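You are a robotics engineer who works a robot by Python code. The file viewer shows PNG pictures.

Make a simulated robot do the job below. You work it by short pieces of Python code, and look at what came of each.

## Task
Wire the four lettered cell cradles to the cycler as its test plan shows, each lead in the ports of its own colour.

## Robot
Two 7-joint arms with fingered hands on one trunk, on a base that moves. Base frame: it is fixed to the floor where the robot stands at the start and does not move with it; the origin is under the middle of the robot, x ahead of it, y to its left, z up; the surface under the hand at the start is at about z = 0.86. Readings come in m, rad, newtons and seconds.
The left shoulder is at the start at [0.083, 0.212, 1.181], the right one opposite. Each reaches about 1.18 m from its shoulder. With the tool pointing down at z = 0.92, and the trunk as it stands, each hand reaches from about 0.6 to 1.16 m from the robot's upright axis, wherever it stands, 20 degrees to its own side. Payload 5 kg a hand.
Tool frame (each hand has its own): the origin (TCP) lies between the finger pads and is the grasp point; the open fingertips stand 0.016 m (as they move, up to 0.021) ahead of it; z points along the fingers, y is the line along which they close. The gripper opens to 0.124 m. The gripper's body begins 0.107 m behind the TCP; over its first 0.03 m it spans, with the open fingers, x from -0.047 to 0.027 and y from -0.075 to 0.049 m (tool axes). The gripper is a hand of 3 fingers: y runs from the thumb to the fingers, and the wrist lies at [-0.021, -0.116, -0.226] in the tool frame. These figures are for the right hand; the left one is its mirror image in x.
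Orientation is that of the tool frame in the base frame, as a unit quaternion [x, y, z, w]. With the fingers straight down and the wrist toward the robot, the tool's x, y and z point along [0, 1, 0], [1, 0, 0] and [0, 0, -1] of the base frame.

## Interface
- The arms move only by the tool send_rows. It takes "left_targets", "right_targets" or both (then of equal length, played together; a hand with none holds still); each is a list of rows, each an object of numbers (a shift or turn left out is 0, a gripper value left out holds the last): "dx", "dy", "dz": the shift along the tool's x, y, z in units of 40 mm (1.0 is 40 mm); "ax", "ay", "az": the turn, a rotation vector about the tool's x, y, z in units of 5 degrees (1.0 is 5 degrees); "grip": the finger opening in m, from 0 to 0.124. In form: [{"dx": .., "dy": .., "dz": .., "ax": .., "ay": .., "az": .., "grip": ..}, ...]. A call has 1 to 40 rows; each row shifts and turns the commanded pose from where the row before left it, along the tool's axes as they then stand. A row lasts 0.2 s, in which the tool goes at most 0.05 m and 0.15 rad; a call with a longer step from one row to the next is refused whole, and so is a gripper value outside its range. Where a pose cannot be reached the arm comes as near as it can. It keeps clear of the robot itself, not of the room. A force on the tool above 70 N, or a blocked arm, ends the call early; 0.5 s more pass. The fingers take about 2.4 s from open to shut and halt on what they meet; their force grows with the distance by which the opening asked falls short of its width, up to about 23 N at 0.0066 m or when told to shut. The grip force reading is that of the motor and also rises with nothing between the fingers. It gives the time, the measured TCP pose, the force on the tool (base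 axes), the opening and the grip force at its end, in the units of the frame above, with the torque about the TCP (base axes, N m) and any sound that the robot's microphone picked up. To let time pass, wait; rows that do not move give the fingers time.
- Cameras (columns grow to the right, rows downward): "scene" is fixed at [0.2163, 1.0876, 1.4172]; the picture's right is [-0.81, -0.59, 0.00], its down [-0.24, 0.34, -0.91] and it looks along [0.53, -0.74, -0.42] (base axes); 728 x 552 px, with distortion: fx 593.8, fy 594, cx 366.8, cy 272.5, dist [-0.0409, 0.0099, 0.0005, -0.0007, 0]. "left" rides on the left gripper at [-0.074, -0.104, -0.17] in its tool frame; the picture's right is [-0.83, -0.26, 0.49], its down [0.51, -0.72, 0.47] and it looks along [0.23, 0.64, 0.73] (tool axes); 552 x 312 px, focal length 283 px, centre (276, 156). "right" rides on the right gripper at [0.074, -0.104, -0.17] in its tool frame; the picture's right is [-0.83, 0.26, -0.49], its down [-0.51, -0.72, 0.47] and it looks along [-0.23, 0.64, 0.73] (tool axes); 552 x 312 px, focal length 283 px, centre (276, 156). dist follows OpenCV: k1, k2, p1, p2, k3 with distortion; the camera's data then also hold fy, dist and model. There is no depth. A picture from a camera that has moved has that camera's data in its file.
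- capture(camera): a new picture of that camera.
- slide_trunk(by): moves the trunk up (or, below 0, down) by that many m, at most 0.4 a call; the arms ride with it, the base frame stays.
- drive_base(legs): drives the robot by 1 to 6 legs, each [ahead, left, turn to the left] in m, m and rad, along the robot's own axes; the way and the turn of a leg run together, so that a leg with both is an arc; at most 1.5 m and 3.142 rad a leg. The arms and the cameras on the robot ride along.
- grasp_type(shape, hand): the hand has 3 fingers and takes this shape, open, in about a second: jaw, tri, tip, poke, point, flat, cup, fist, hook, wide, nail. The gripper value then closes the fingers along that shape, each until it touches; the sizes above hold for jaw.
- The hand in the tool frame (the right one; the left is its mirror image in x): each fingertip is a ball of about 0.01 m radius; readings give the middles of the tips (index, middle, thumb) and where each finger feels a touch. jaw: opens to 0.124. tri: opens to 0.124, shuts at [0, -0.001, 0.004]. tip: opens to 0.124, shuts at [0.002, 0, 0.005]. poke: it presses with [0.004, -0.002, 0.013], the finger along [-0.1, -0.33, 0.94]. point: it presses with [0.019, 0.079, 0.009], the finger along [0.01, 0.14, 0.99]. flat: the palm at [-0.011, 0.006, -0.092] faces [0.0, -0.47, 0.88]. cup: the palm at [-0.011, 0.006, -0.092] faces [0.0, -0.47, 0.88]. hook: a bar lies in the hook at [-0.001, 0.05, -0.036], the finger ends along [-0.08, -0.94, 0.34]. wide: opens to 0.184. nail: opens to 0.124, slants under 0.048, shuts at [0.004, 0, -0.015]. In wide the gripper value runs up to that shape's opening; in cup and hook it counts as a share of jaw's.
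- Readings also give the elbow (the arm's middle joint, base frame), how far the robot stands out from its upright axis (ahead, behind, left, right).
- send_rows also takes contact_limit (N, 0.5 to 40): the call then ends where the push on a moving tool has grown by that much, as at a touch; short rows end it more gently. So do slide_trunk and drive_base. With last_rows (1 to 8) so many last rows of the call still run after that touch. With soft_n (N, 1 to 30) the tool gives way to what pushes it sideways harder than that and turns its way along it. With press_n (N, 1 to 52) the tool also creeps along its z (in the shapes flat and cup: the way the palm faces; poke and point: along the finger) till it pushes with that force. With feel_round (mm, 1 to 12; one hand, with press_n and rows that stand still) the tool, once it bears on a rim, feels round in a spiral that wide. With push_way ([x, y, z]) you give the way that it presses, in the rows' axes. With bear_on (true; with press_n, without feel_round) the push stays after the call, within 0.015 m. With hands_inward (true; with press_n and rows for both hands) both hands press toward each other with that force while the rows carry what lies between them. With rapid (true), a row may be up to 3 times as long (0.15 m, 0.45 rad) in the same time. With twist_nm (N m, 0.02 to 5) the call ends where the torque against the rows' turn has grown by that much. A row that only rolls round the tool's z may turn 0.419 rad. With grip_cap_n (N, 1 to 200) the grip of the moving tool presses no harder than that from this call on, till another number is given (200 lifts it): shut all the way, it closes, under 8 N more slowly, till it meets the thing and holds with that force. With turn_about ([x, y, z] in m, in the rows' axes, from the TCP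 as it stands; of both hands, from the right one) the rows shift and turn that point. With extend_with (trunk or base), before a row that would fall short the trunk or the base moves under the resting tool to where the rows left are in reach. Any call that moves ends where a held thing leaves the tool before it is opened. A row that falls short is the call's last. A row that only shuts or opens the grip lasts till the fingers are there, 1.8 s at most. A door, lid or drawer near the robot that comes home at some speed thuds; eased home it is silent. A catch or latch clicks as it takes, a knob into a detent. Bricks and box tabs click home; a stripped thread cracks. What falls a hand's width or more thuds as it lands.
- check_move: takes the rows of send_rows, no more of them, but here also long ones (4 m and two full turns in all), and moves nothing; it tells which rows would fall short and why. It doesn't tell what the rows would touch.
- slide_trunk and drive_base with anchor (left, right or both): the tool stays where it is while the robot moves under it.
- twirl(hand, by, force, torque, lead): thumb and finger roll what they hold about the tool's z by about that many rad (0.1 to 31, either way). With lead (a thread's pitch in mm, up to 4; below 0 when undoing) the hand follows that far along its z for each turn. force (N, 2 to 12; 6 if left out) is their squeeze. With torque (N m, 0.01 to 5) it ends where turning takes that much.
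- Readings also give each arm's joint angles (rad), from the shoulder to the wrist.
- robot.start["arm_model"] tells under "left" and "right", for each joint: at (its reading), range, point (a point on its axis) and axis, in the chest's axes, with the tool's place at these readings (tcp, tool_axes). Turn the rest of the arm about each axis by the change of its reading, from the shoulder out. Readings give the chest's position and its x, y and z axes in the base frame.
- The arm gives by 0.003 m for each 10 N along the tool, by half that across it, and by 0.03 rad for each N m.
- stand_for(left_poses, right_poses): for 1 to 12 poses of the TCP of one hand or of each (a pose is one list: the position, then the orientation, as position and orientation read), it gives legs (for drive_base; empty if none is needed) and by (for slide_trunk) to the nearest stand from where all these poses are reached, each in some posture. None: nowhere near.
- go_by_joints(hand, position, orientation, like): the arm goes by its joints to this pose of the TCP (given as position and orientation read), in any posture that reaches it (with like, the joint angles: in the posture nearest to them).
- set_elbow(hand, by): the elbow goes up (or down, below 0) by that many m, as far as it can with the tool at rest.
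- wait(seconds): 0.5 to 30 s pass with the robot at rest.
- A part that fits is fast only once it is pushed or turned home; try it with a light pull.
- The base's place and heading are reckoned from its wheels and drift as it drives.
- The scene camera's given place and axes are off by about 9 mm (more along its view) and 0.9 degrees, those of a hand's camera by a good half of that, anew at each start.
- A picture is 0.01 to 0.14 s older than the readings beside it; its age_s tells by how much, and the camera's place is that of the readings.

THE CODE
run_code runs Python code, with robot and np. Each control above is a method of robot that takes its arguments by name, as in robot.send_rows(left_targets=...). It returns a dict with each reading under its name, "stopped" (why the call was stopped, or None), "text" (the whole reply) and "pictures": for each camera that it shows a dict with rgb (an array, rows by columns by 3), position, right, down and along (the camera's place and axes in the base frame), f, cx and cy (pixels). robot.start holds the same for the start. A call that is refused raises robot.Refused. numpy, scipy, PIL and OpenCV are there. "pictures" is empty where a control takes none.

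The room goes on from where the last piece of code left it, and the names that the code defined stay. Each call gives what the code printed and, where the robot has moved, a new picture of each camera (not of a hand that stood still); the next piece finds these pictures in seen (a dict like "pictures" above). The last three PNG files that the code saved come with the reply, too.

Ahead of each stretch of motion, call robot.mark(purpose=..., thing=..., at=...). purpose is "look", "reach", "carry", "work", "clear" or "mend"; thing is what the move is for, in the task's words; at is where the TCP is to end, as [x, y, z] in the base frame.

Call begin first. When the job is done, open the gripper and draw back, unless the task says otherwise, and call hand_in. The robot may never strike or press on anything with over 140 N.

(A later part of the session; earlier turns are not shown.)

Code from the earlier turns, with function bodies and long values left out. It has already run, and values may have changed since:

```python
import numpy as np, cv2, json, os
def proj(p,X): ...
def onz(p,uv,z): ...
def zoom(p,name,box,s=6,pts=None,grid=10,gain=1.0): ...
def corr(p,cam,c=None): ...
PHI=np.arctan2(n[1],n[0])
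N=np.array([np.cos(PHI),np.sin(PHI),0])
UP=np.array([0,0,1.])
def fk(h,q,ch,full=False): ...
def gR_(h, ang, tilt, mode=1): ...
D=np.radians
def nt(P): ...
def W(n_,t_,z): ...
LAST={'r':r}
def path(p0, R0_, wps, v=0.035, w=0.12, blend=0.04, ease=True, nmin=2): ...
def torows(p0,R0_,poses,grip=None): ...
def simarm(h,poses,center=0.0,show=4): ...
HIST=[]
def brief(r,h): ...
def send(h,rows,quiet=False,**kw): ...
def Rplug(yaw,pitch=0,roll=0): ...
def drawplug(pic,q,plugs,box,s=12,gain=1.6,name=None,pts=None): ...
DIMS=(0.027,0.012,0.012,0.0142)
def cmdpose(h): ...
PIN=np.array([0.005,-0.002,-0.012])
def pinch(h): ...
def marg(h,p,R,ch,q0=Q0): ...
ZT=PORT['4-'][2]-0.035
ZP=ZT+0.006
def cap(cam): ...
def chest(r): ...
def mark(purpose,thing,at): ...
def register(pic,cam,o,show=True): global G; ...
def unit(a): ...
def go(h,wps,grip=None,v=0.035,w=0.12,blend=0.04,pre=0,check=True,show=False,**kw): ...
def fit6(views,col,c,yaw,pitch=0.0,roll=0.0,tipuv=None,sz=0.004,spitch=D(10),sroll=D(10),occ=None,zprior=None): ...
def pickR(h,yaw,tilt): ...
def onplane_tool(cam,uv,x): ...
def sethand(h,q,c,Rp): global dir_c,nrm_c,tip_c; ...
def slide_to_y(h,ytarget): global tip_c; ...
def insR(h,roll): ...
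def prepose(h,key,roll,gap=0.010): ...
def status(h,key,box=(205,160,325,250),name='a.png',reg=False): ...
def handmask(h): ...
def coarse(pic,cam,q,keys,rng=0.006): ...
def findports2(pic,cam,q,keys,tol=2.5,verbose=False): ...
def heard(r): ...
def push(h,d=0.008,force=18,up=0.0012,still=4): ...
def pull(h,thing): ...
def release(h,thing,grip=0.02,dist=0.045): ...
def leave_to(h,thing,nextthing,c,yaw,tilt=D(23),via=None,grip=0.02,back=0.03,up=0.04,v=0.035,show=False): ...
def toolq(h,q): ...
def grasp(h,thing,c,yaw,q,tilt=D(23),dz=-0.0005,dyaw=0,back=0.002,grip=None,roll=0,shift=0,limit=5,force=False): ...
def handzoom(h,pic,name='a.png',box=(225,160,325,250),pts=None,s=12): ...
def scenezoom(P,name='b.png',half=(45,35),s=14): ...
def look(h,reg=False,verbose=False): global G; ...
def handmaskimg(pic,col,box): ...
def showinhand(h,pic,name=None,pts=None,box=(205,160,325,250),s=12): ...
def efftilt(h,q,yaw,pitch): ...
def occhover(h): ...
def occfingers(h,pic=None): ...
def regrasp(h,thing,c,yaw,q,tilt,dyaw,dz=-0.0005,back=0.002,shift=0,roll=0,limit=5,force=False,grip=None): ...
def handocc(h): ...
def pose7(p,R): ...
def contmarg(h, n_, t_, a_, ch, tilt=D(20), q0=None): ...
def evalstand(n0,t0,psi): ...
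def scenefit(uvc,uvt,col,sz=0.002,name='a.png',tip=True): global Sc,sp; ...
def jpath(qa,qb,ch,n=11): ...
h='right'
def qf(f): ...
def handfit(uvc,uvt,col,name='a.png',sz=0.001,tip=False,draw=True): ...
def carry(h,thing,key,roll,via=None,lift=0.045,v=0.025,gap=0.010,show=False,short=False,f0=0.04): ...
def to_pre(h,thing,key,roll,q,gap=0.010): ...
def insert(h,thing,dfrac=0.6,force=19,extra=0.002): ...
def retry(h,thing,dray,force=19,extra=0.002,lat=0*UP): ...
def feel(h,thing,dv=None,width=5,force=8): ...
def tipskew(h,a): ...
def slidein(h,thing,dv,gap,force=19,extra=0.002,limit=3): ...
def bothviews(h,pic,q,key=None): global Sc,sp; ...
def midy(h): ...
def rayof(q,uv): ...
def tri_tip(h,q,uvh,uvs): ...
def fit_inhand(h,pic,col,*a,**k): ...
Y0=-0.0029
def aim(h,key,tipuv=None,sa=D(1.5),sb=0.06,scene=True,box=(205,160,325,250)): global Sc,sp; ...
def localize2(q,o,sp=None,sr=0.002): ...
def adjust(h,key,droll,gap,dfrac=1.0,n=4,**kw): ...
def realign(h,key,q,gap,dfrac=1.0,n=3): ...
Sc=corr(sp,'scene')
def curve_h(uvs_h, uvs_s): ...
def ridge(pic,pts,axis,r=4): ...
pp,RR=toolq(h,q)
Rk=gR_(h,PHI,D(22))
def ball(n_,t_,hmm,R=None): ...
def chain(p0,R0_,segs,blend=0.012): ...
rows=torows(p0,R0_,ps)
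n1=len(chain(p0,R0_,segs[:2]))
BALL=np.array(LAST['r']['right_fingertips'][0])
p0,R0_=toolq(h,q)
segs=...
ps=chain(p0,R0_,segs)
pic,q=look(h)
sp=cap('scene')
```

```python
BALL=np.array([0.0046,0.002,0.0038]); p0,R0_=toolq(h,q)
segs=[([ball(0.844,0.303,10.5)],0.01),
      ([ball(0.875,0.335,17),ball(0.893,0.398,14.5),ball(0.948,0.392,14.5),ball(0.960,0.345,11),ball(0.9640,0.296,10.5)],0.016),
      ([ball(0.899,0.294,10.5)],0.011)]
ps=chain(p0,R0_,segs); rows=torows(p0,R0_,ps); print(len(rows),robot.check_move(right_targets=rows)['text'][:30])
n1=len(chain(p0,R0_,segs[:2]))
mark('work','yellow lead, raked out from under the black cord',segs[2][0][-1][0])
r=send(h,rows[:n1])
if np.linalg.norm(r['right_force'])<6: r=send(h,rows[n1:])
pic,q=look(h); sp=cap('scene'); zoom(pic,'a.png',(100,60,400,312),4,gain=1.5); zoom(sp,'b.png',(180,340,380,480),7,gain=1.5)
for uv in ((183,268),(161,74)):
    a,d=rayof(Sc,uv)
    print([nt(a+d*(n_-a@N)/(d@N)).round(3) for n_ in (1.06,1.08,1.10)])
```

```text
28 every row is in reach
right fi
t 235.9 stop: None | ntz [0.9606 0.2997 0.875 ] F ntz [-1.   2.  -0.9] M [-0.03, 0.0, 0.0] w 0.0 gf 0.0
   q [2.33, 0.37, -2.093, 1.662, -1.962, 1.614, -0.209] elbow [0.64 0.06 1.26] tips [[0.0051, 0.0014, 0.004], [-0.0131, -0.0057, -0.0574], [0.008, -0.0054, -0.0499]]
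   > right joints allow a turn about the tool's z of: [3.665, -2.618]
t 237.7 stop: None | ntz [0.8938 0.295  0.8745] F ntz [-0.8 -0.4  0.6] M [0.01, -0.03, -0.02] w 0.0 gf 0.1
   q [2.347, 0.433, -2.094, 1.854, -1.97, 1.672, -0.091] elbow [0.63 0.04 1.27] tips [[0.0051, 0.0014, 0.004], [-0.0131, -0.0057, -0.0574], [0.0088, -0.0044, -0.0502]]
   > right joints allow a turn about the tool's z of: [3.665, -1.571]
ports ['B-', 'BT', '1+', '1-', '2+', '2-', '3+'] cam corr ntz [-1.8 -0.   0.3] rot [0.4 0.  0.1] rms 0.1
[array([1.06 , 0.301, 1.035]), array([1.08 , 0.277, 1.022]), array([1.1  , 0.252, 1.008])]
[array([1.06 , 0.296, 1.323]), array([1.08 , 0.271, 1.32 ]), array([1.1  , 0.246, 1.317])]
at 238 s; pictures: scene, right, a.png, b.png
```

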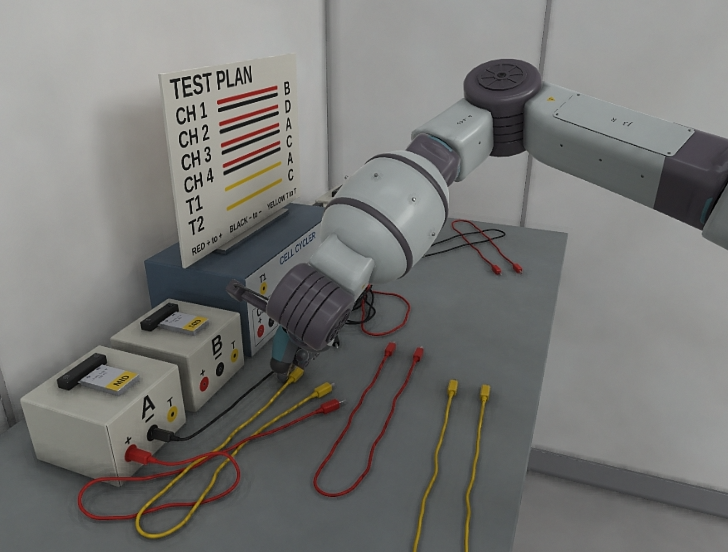

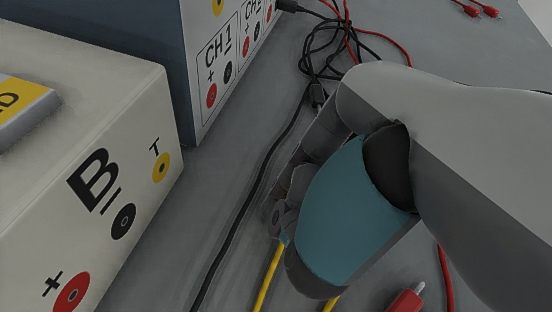

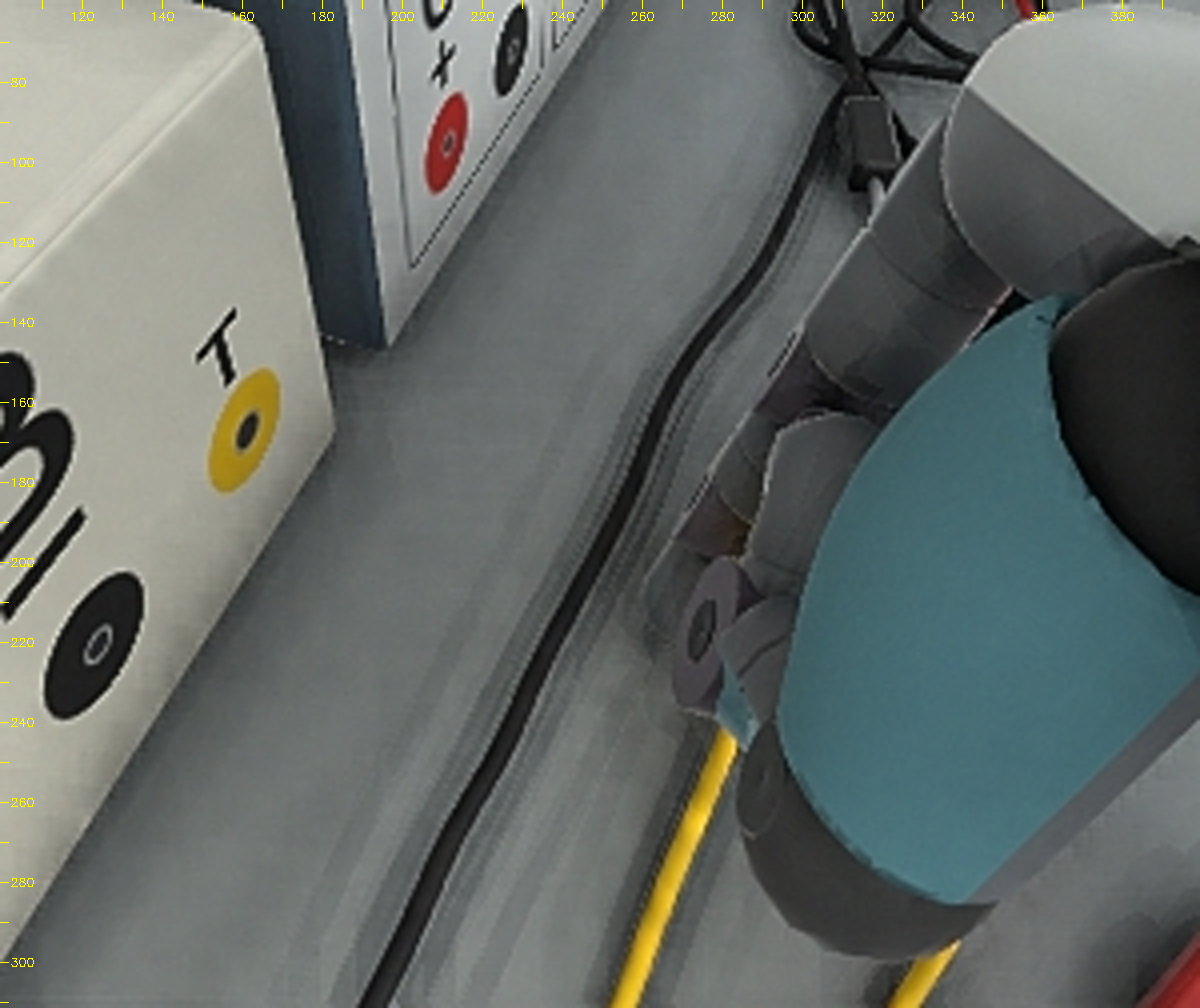

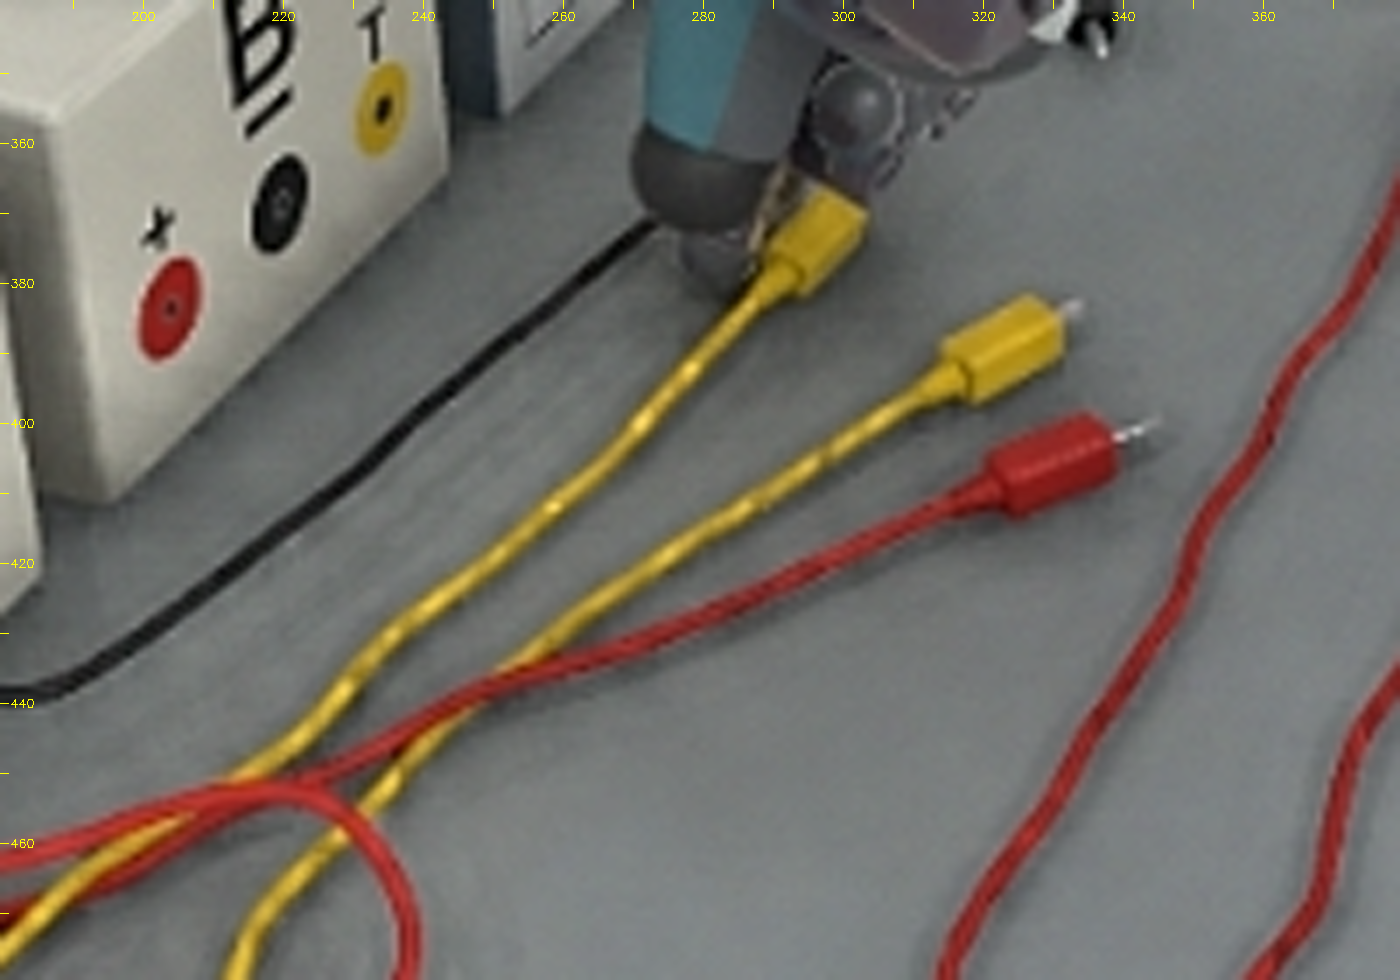

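```python
p0,R0_=cmdpose(h)
mark('reach','yellow lead for T1 to A',W(0.885,0.285,0.856))
r=go(h,[(p0+0.004*N+0.015*UP,R0_),(W(0.87,0.31,0.935),pickR(h,PHI-D(15),D(21)))],v=0.03,blend=0.02)
r=robot.grasp_type(shape='nail',hand=h); LAST['r']=r; HIST.append(r); brief(r,h)
sp=cap('scene'); Sc=corr(sp,'scene'); pic,q=look(h)
zoom(sp,'b.png',(250,340,370,430),10,gain=1.5);
```

```text
t 239.5 stop: None | ntz [0.8712 0.3092 0.9348] F ntz [-0.7  0.7 -0.4] M [0.0, -0.02, 0.01] w 0.0 gf 0.1
   q [2.447, 0.325, -2.084, 1.747, -1.599, 1.81, 0.164] elbow [0.63 0.08 1.32] tips [[0.0051, 0.0014, 0.004], [-0.0131, -0.0057, -0.0574], [0.0088, -0.0044, -0.0502]]
   > right joints allow a turn about the tool's z of: [3.142, -2.793]
t 240.4 stop: None | ntz [0.8717 0.3091 0.9351] F ntz [-0.1  0.7  0.5] M [0.03, 0.03, -0.02] w 0.1113 gf 0.2
   q [2.447, 0.325, -2.084, 1.745, -1.599, 1.81, 0.161] elbow [0.63 0.08 1.32] tips [[-0.0002, 0.0695, 0.0035], [-0.0131, -0.0057, -0.0574], [0.0003, -0.0699, 0.0037]]
ports ['B-', 'BT', 'T1', '1+', '1-', '2+', '2-', '3+'] cam corr ntz [-1.2 -0.3 -0.4] rot [ 0.  -0.3  0.4] rms 0.1
at 241 s; pictures: scene, right, b.png
```

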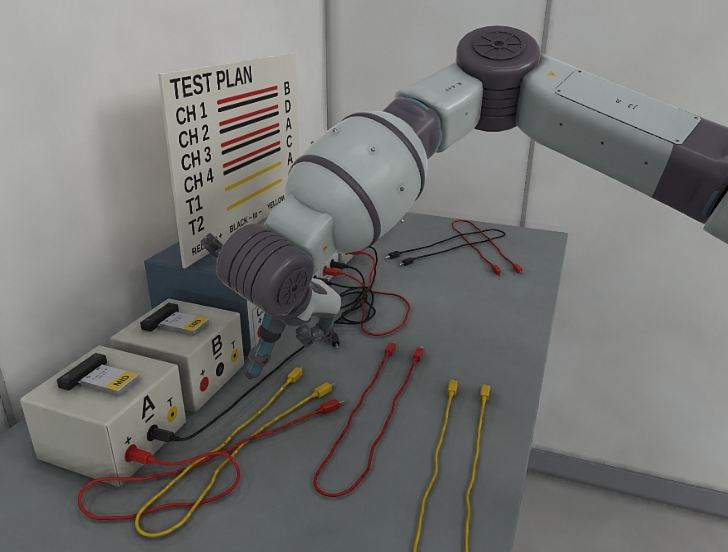

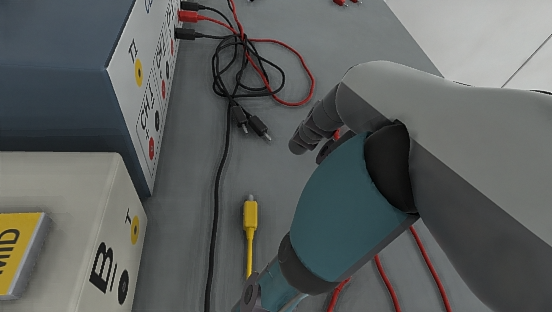

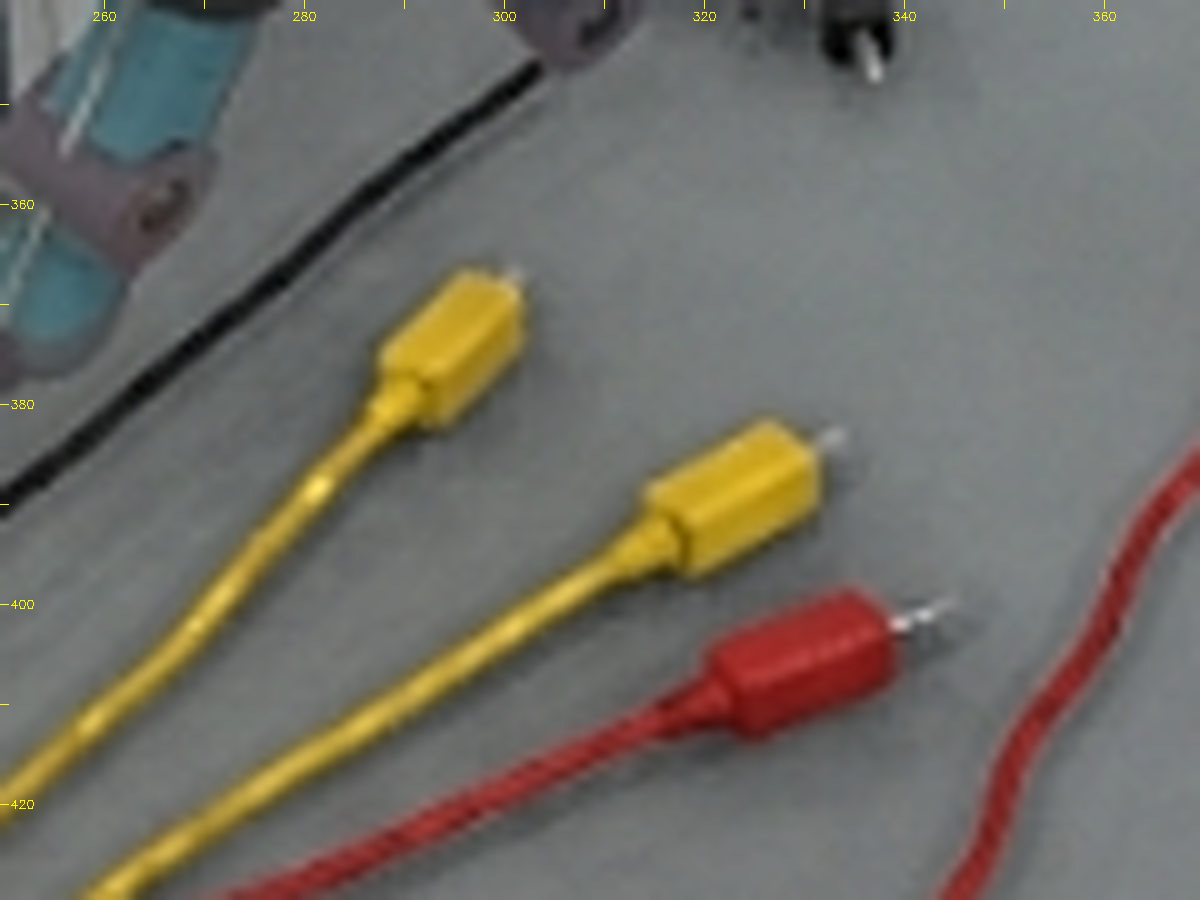

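```python
c0=np.array(onz(Sc,(295,374),ZP)).reshape(3)
c,yaw,pitch,roll=fit6([(pic,q),(sp,Sc)],'y',c0,PHI-D(97),sz=0.002,spitch=D(4),sroll=D(5))
cY1b,yY1b,_,_=fit6([(sp,Sc)],'y',np.array(onz(Sc,(323,389),ZP)).reshape(3),PHI-D(112),sz=0.001,spitch=D(3),sroll=D(5))
cR1a,yR1a,_,_=fit6([(sp,Sc)],'r',np.array(onz(Sc,(329.5,406),ZP)).reshape(3),PHI-D(122),sz=0.001,spitch=D(3),sroll=D(20))
def rel(c,yaw,c2): return 'along %.0f left %.0f'%((c2-c)@unit(yaw)*1000,(c2-c)@unit(yaw+np.pi/2)*1000)
print(rel(c,yaw,cY1b))
TILT=D(20); Rg=pickR(h,yaw+D(5),TILT); tgt=c-Rg@pinch(h); hov=tgt-0.025*unit(yaw)+0.04*UP-0.005*N
p0,R0_=cmdpose(h); ps=path(p0,R0_,[(hov,Rg)],v=0.03,w=0.135); simarm(h,ps+[(tgt,Rg)],0.01)
pts=fk(h,marg(h,tgt,Rg,chest(LAST['r']),LAST['r']['right_joint angles'])[1],chest(LAST['r']),True)[2]; print(nt(pts[4]).round(3),nt(pts[5]).round(3),nt(pts[6]).round(3))
r=go(h,[(hov,Rg)],grip=0.02,v=0.03,w=0.135)
pic=cap(h); q=corr(pic,h); u,v=proj(q,c)[0]
drawplug(pic,q,[(c,Rplug(yaw,pitch,roll))],(u-60,v-50,u+60,v+50),10,name='a.png');
```

```text
plug ntz [0.8853 0.2811 0.8682] h mm 6.9 yaw/pitch/roll [-94.    2.4   3.6] tip h 8.1 cost 9.2
plug ntz [0.8268 0.3021 0.8679] h mm 6.6 yaw/pitch/roll [-118.1    4.3   -0.8] tip h 8.7 cost 2.8
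plug ntz [0.8004 0.3352 0.8678] h mm 6.5 yaw/pitch/roll [-126.4    1.3    0.6] tip h 7.1 cost 1.1
along -17 left -60
0 [ 2.45  0.32 -2.09  1.73 -1.57  1.82  0.19] 0.0 0.0 elbow [0.64 0.1  1.31]
4 [ 2.39  0.24 -2.1   1.49 -1.3   1.88  0.47] 0.0 0.0 elbow [0.66 0.13 1.29]
8 [ 2.31  0.22 -2.08  1.24 -1.05  1.91  0.78] 0.0 0.0 elbow [0.67 0.14 1.26]
12 [ 2.21  0.26 -2.06  1.12 -1.01  1.88  0.92] 0.0 0.0 elbow [0.67 0.12 1.21]
[0.795 0.182 1.163] [1.009 0.366 1.06 ] [0.974 0.355 1.019]
t 247.4 stop: None | ntz [0.8806 0.306  0.894 ] F ntz [ 0.2 -0.3  0.5] M [0.02, -0.01, 0.0] w 0.0195 gf 0.1
   q [2.276, 0.229, -2.073, 1.143, -0.937, 1.887, 0.946] elbow [0.67 0.13 1.24] tips [[0.0046, 0.0196, -0.0153], [-0.013, -0.0046, -0.057], [0.0032, -0.0203, -0.0166]]
   > right joints allow a turn about the tool's z of: [1.92, -4.014]
at 247 s; pictures: scene, right, a.png
```

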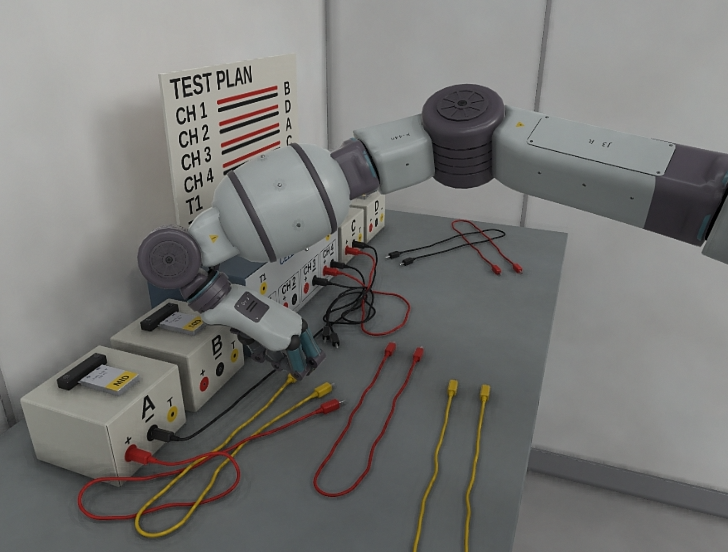

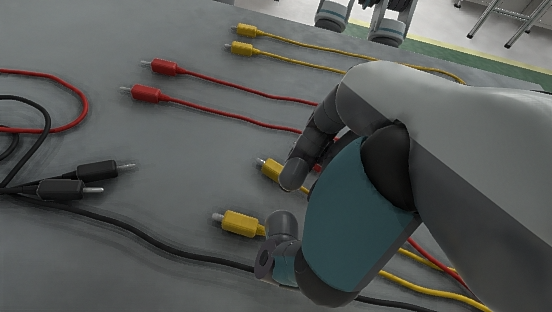

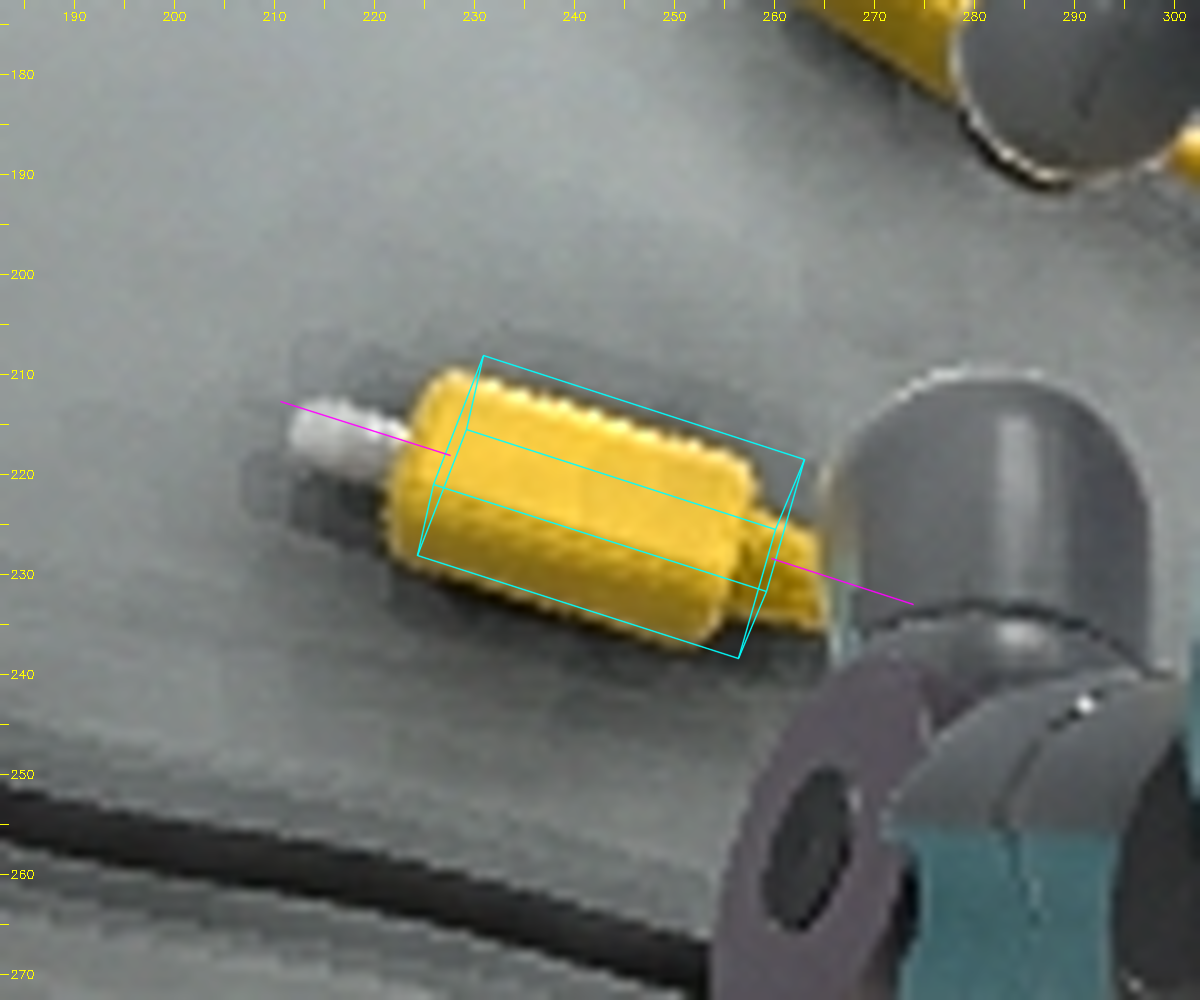

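```python
print(DIMS,type(DIMS))
c,yaw,pitch,roll=handfit((240,223),(211,215),'y')
Rp=Rplug(yaw,pitch,roll)
for L in (0.008,0.009,0.010,0.011): print(L,proj(q,c+Rp[:,0]*(DIMS[0]/2+L))[0].round(1))
```

```text
(0.027, 0.012, 0.012, 0.0142) <class 'tuple'>
plug ntz [0.8874 0.2781 0.8703] h mm 9.0 yaw/pitch/roll [-93.4   2.3   4.8] tip h 10.2 cost 10.6
0.008 [213.5 215.6]
0.009 [212.2 215.2]
0.01 [211.  214.8]
0.011 [209.8 214.5]
at 247 s; pictures: a.png
```

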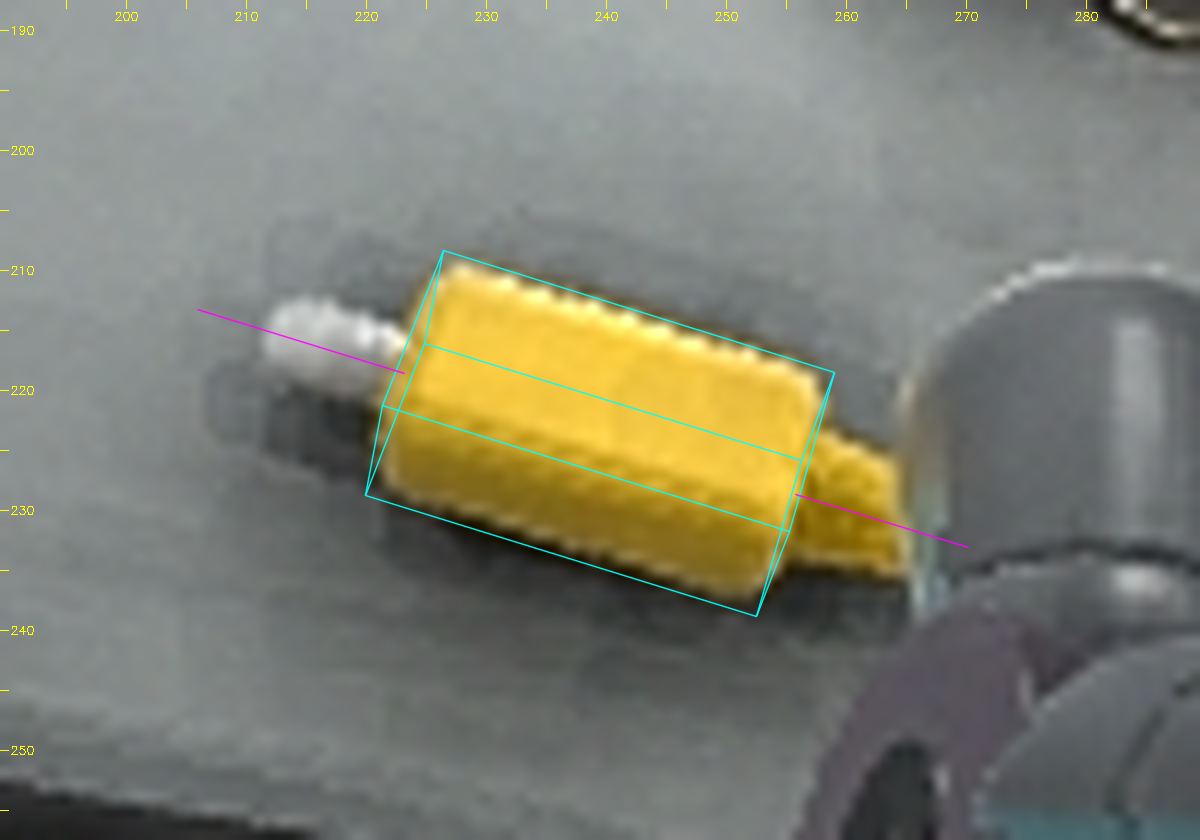

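```python
print(DIMS, nt(c), np.degrees(yaw-PHI), Y0)
sp=cap('scene'); Sc=corr(sp,'scene')
from PIL import Image
Image.fromarray(sp['rgb']).resize((1456,1104),Image.LANCZOS).save('a.png')
pic,q=look(h)
Image.fromarray(pic['rgb']).resize((1656,936),Image.LANCZOS).save('b.png')
print(brief(LAST['r']) if False else '')
```

```text
(0.027, 0.012, 0.012, 0.0142) [0.8874 0.2781 0.8703] -93.38408033009935 -0.0029
ports [] cam corr ntz [0. 0. 0.] rot [0. 0. 0.] rms None
at 247 s; pictures: a.png, b.png
```

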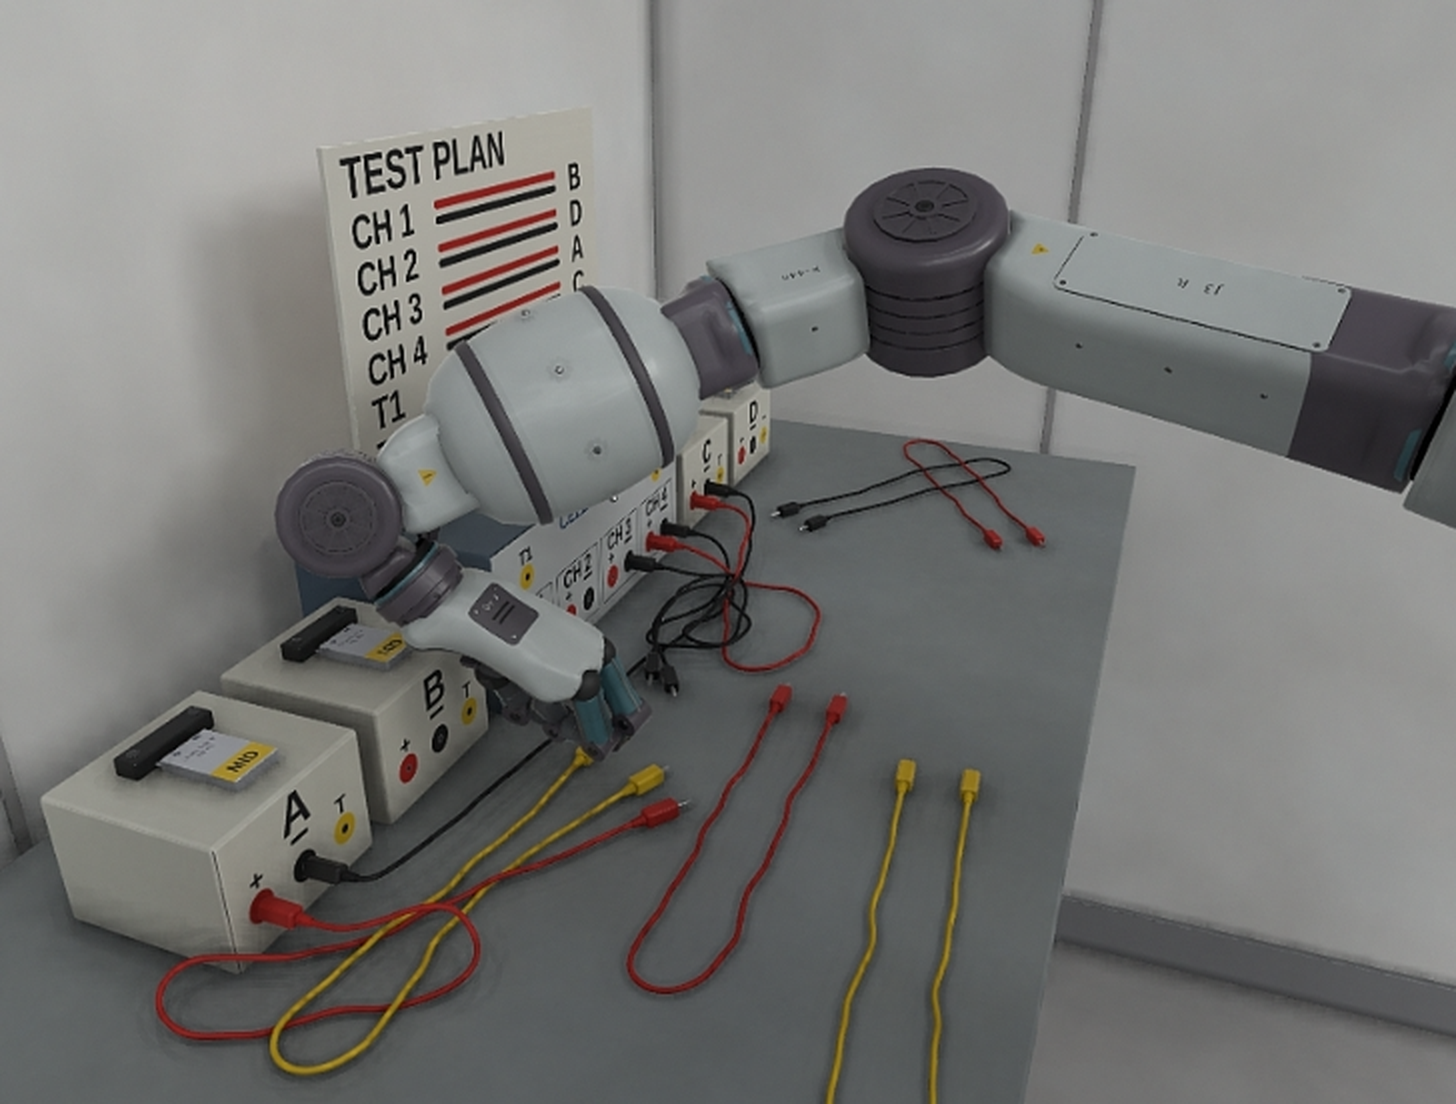

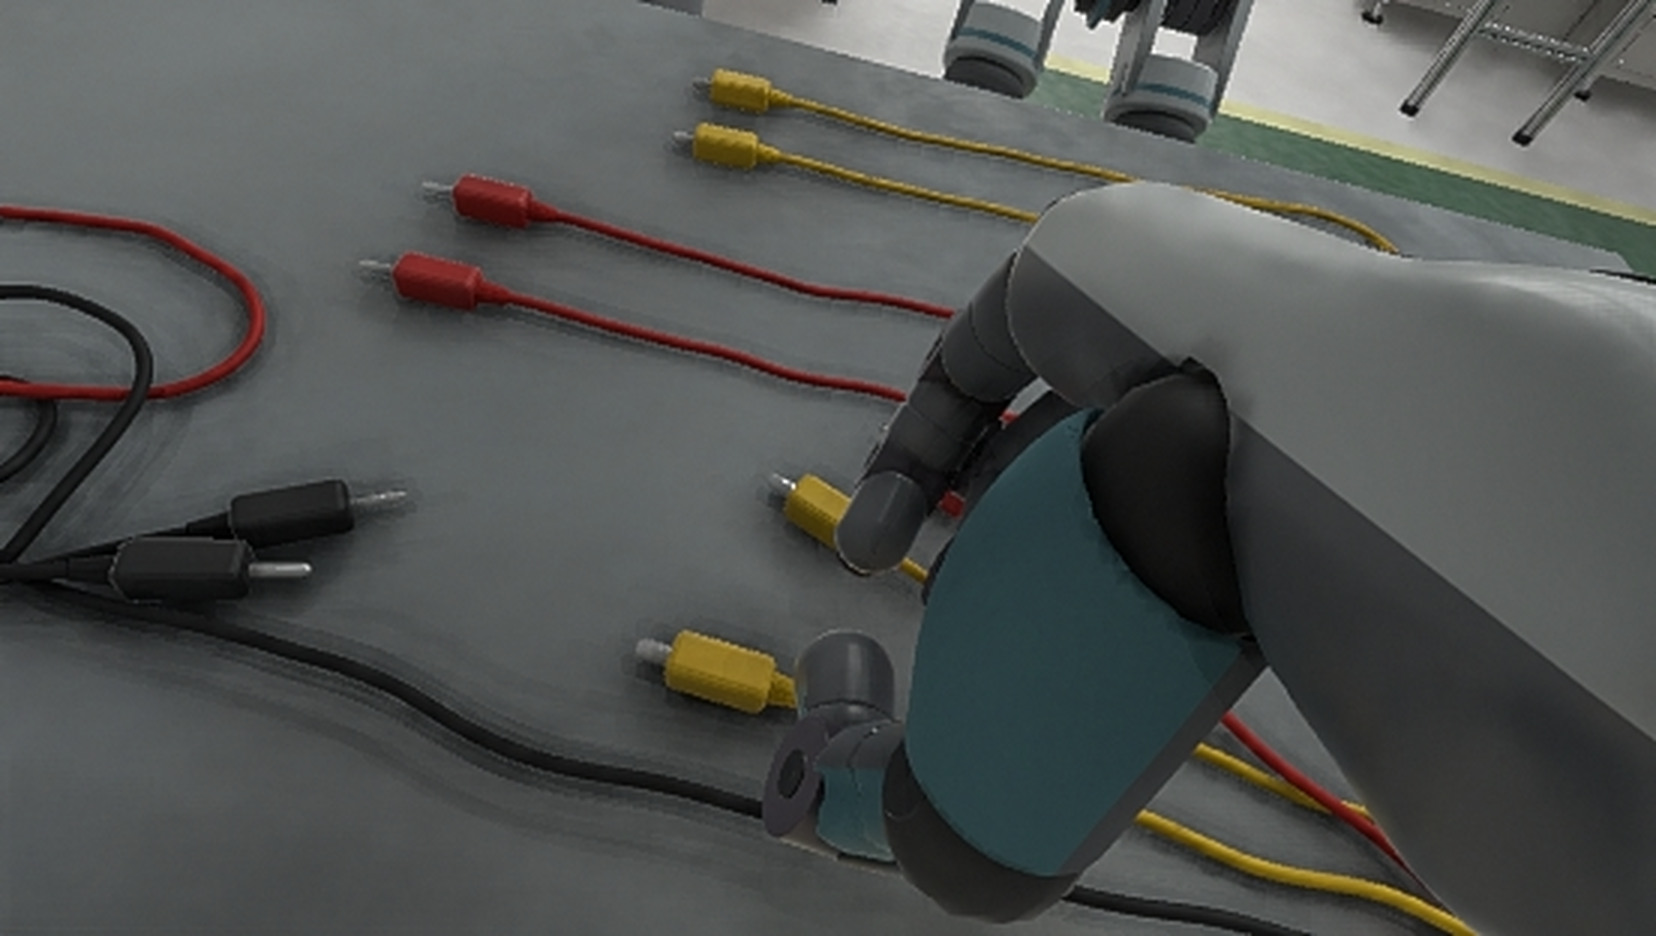

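```python
DIMS_RK=(0.027,0.012,0.012,0.0142); DIMS_Y=(0.027,0.012,0.012,0.0098)
DIMS=DIMS_Y
c_old,yaw_old=c.copy(),yaw
out=handfit((240,224),(212.3,216),'y',sz=0.001)
print(nt(c_old),np.degrees(yaw_old-PHI))
out2=fit6([(pic,q)],'y',out[0],out[1],sz=0.02,occ=occfingers(h),spitch=D(4),sroll=D(5))
print(PIN)
```

```text
plug ntz [0.8875 0.2781 0.8704] h mm 9.1 yaw/pitch/roll [-93.6   2.4   4.1] tip h 10.2 cost 10.5
[0.8874 0.2781 0.8703] -93.38408033009935
plug ntz [0.8892 0.2783 0.874 ] h mm 12.7 yaw/pitch/roll [-93.2   2.7   0.8] tip h 14.0 cost 9.6
[ 0.005 -0.002 -0.012]
at 247 s; pictures: a.png
```

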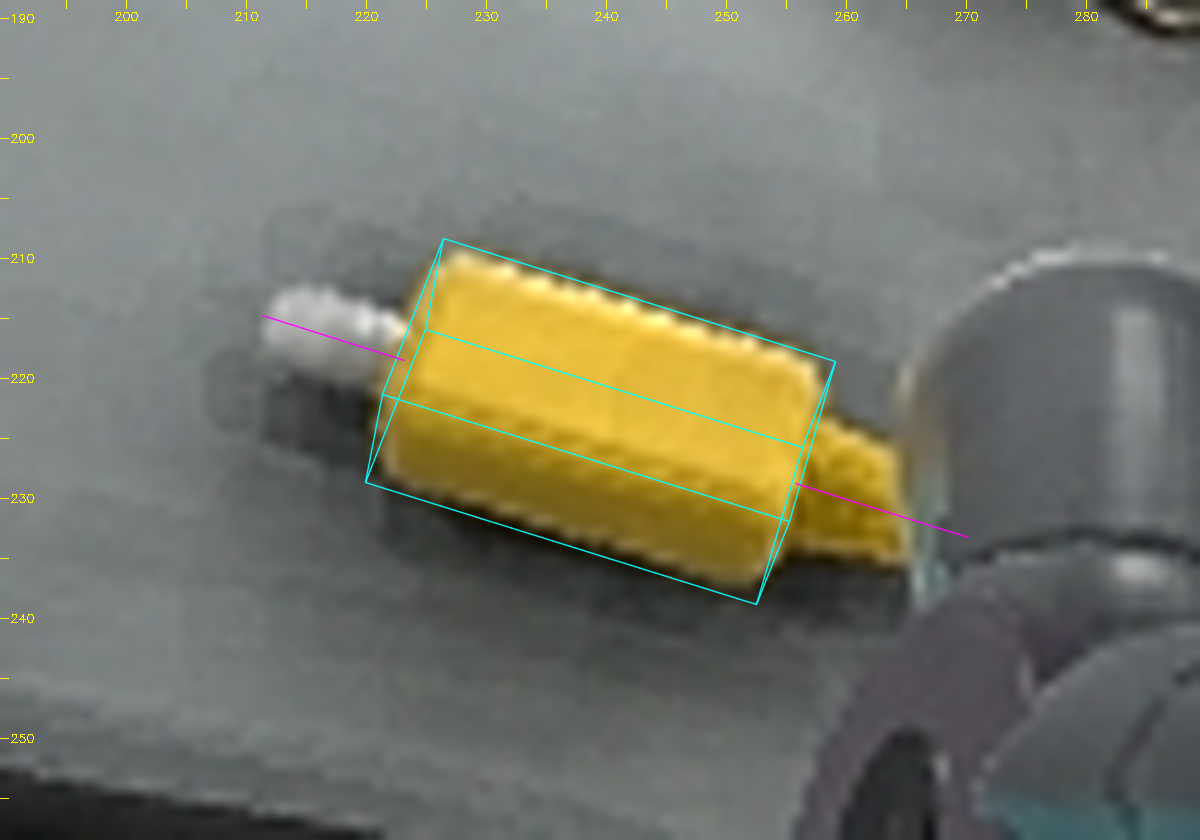

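```python
c=W(0.8864,0.2785,ZT+0.0065); yaw=PHI+D(-93.5)
TILT=D(20)
ok=grasp(h,'yellow lead plug for cradle A T',c,yaw,q,TILT,back=0.003,dz=-0.0003,dyaw=D(5))
pic,q=look(h)
a0=efftilt(h,q,yaw,0.0); print('eff tilt',np.degrees(a0),'skew',np.degrees(tipskew(h,a0)))
if ok:
    fit_inhand(h,pic,'y',a0,sa=D(1.5),b0=tipskew(h,a0),sb=0.06)
    bothviews(h,pic,q)
else:
    zoom(pic,'a.png',(180,140,360,280),8,gain=1.7)
```

```text
descent: None err mm [-0.8  1.1  1. ] F [ 0.3  0.3 -0.5] touch None elbow [0.67 0.12 1.22]
closed: w 0.0071 gf 14.6 F [ 0.2 -0.2  0.6] touch [[0.0028, 0.0068, -0.0109], None, [0.0017, -0.0077, -0.0132]] tips [[0.0059, 0.0133, -0.0141], [-0.0134, -0.0039, -0.0659], [0.0025, -0.0157, -0.0168]]
ports [] cam corr ntz [0. 0. 0.] rot [0. 0. 0.] rms None
eff tilt 19.89931833169875 skew -8.078071489090231
in hand: centre [  8.7  -3.  -12.1] tip [30.4 -6.1 -4.2] tilt/skew/roll [19.8 -7.8  0.5] tip px [245.1 195.6] cost 7.0
plug world: centre h 9.0 dir [ 0.043 -0.999  0.002]
at 251 s; pictures: scene, right, a.png, b.png
```

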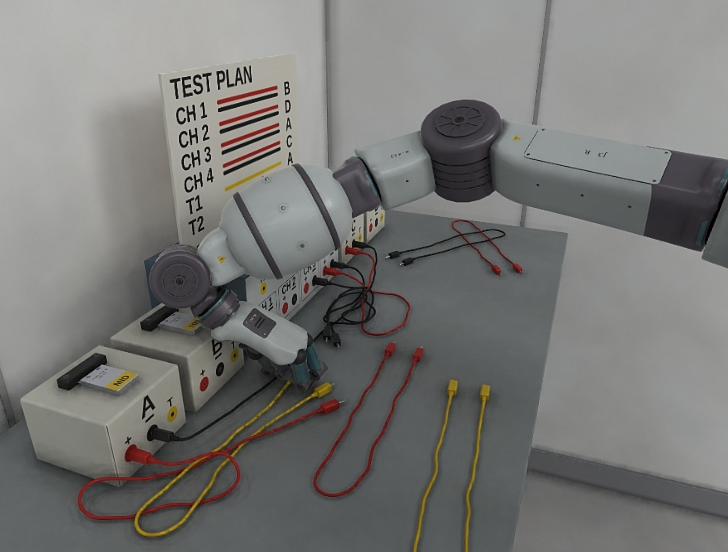

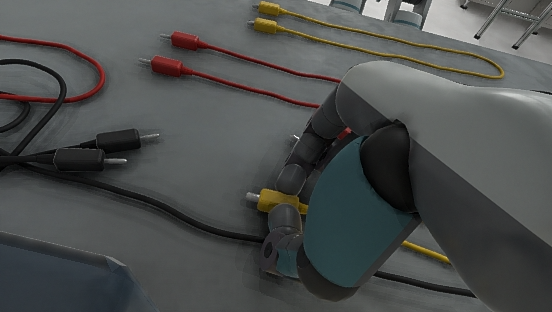

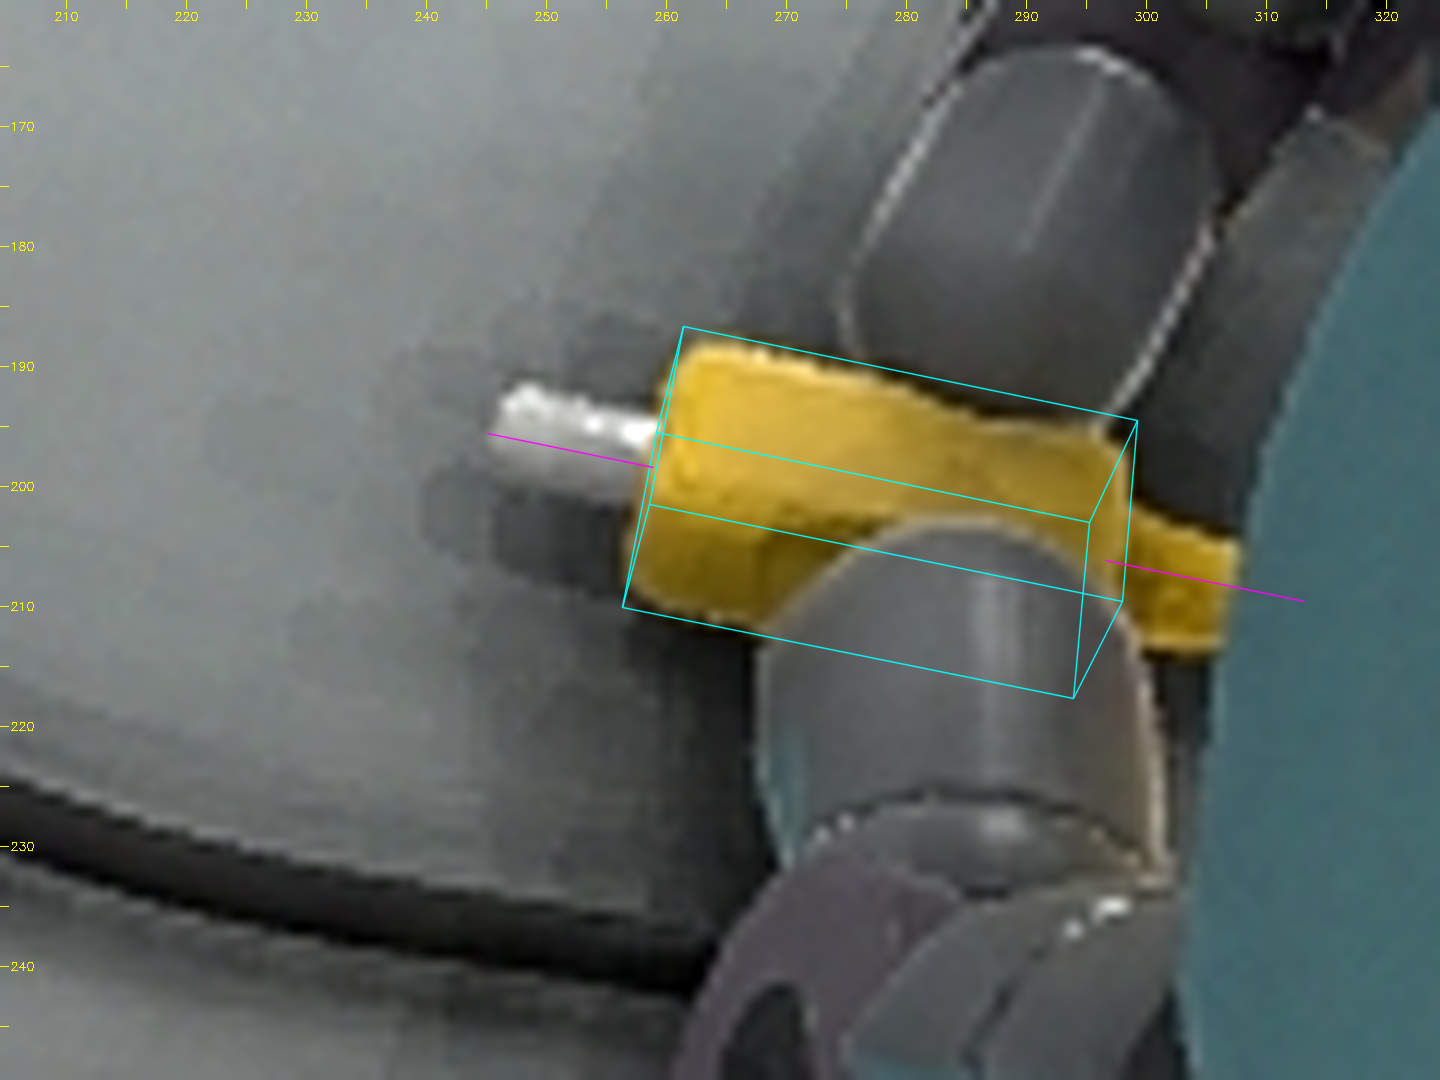

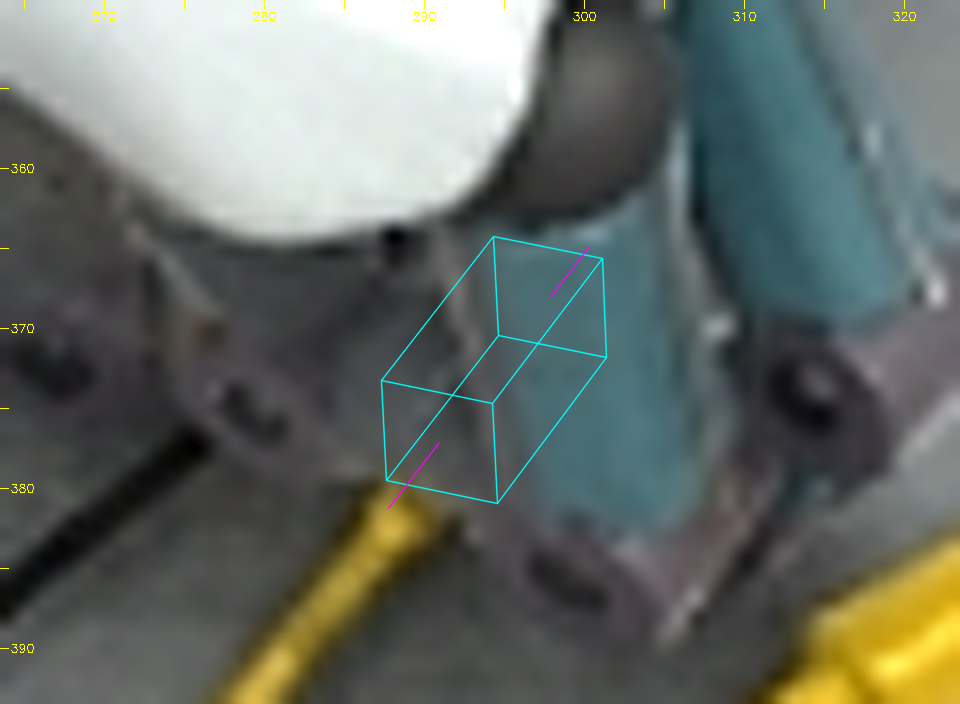

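```python
thing='yellow lead plug, cradle A T port'
r=carry(h,thing,'AT',D(26),via=[(W(0.865,0.37,0.935),0.5)],lift=0.04,v=0.028,gap=0.012)
pic,q,e=aim(h,'AT')
```

```text
t 254.9 stop: None | ntz [0.9413 0.4672 0.8811] F ntz [-0.7 -0.5  0.6] M [-0.02, 0.02, -0.01] w 0.0058 gf 23.4
   q [2.332, 0.255, -1.979, 1.58, -1.627, 1.384, -0.035] elbow [0.66 0.12 1.27] tips [[0.0059, 0.0133, -0.0141], [-0.0125, -0.0032, -0.071], [0.0021, -0.0144, -0.0178]]
   > right_touch: [[0.0015, 0.0073, -0.0101], -, [-0.0003, -0.0058, -0.011]]
   > right joints allow a turn about the tool's z of: [6.283, -1.745]
ports ['B-'] cam corr ntz [-0.1  1.6 -0. ] rot [0.4 0.  0. ] rms 0.03
in hand: centre [  8.5  -2.9 -11.4] tip [30.2 -6.4 -3.5] tilt/skew/roll [20.  -8.6  0.2] tip px [244.9 196.5] cost 2.2
port-tip mm [11.6 -1.6  0.7] dir [1.    0.008 0.002] finger skew -9.9
at 255 s; pictures: scene, right, a.png, b.png
```

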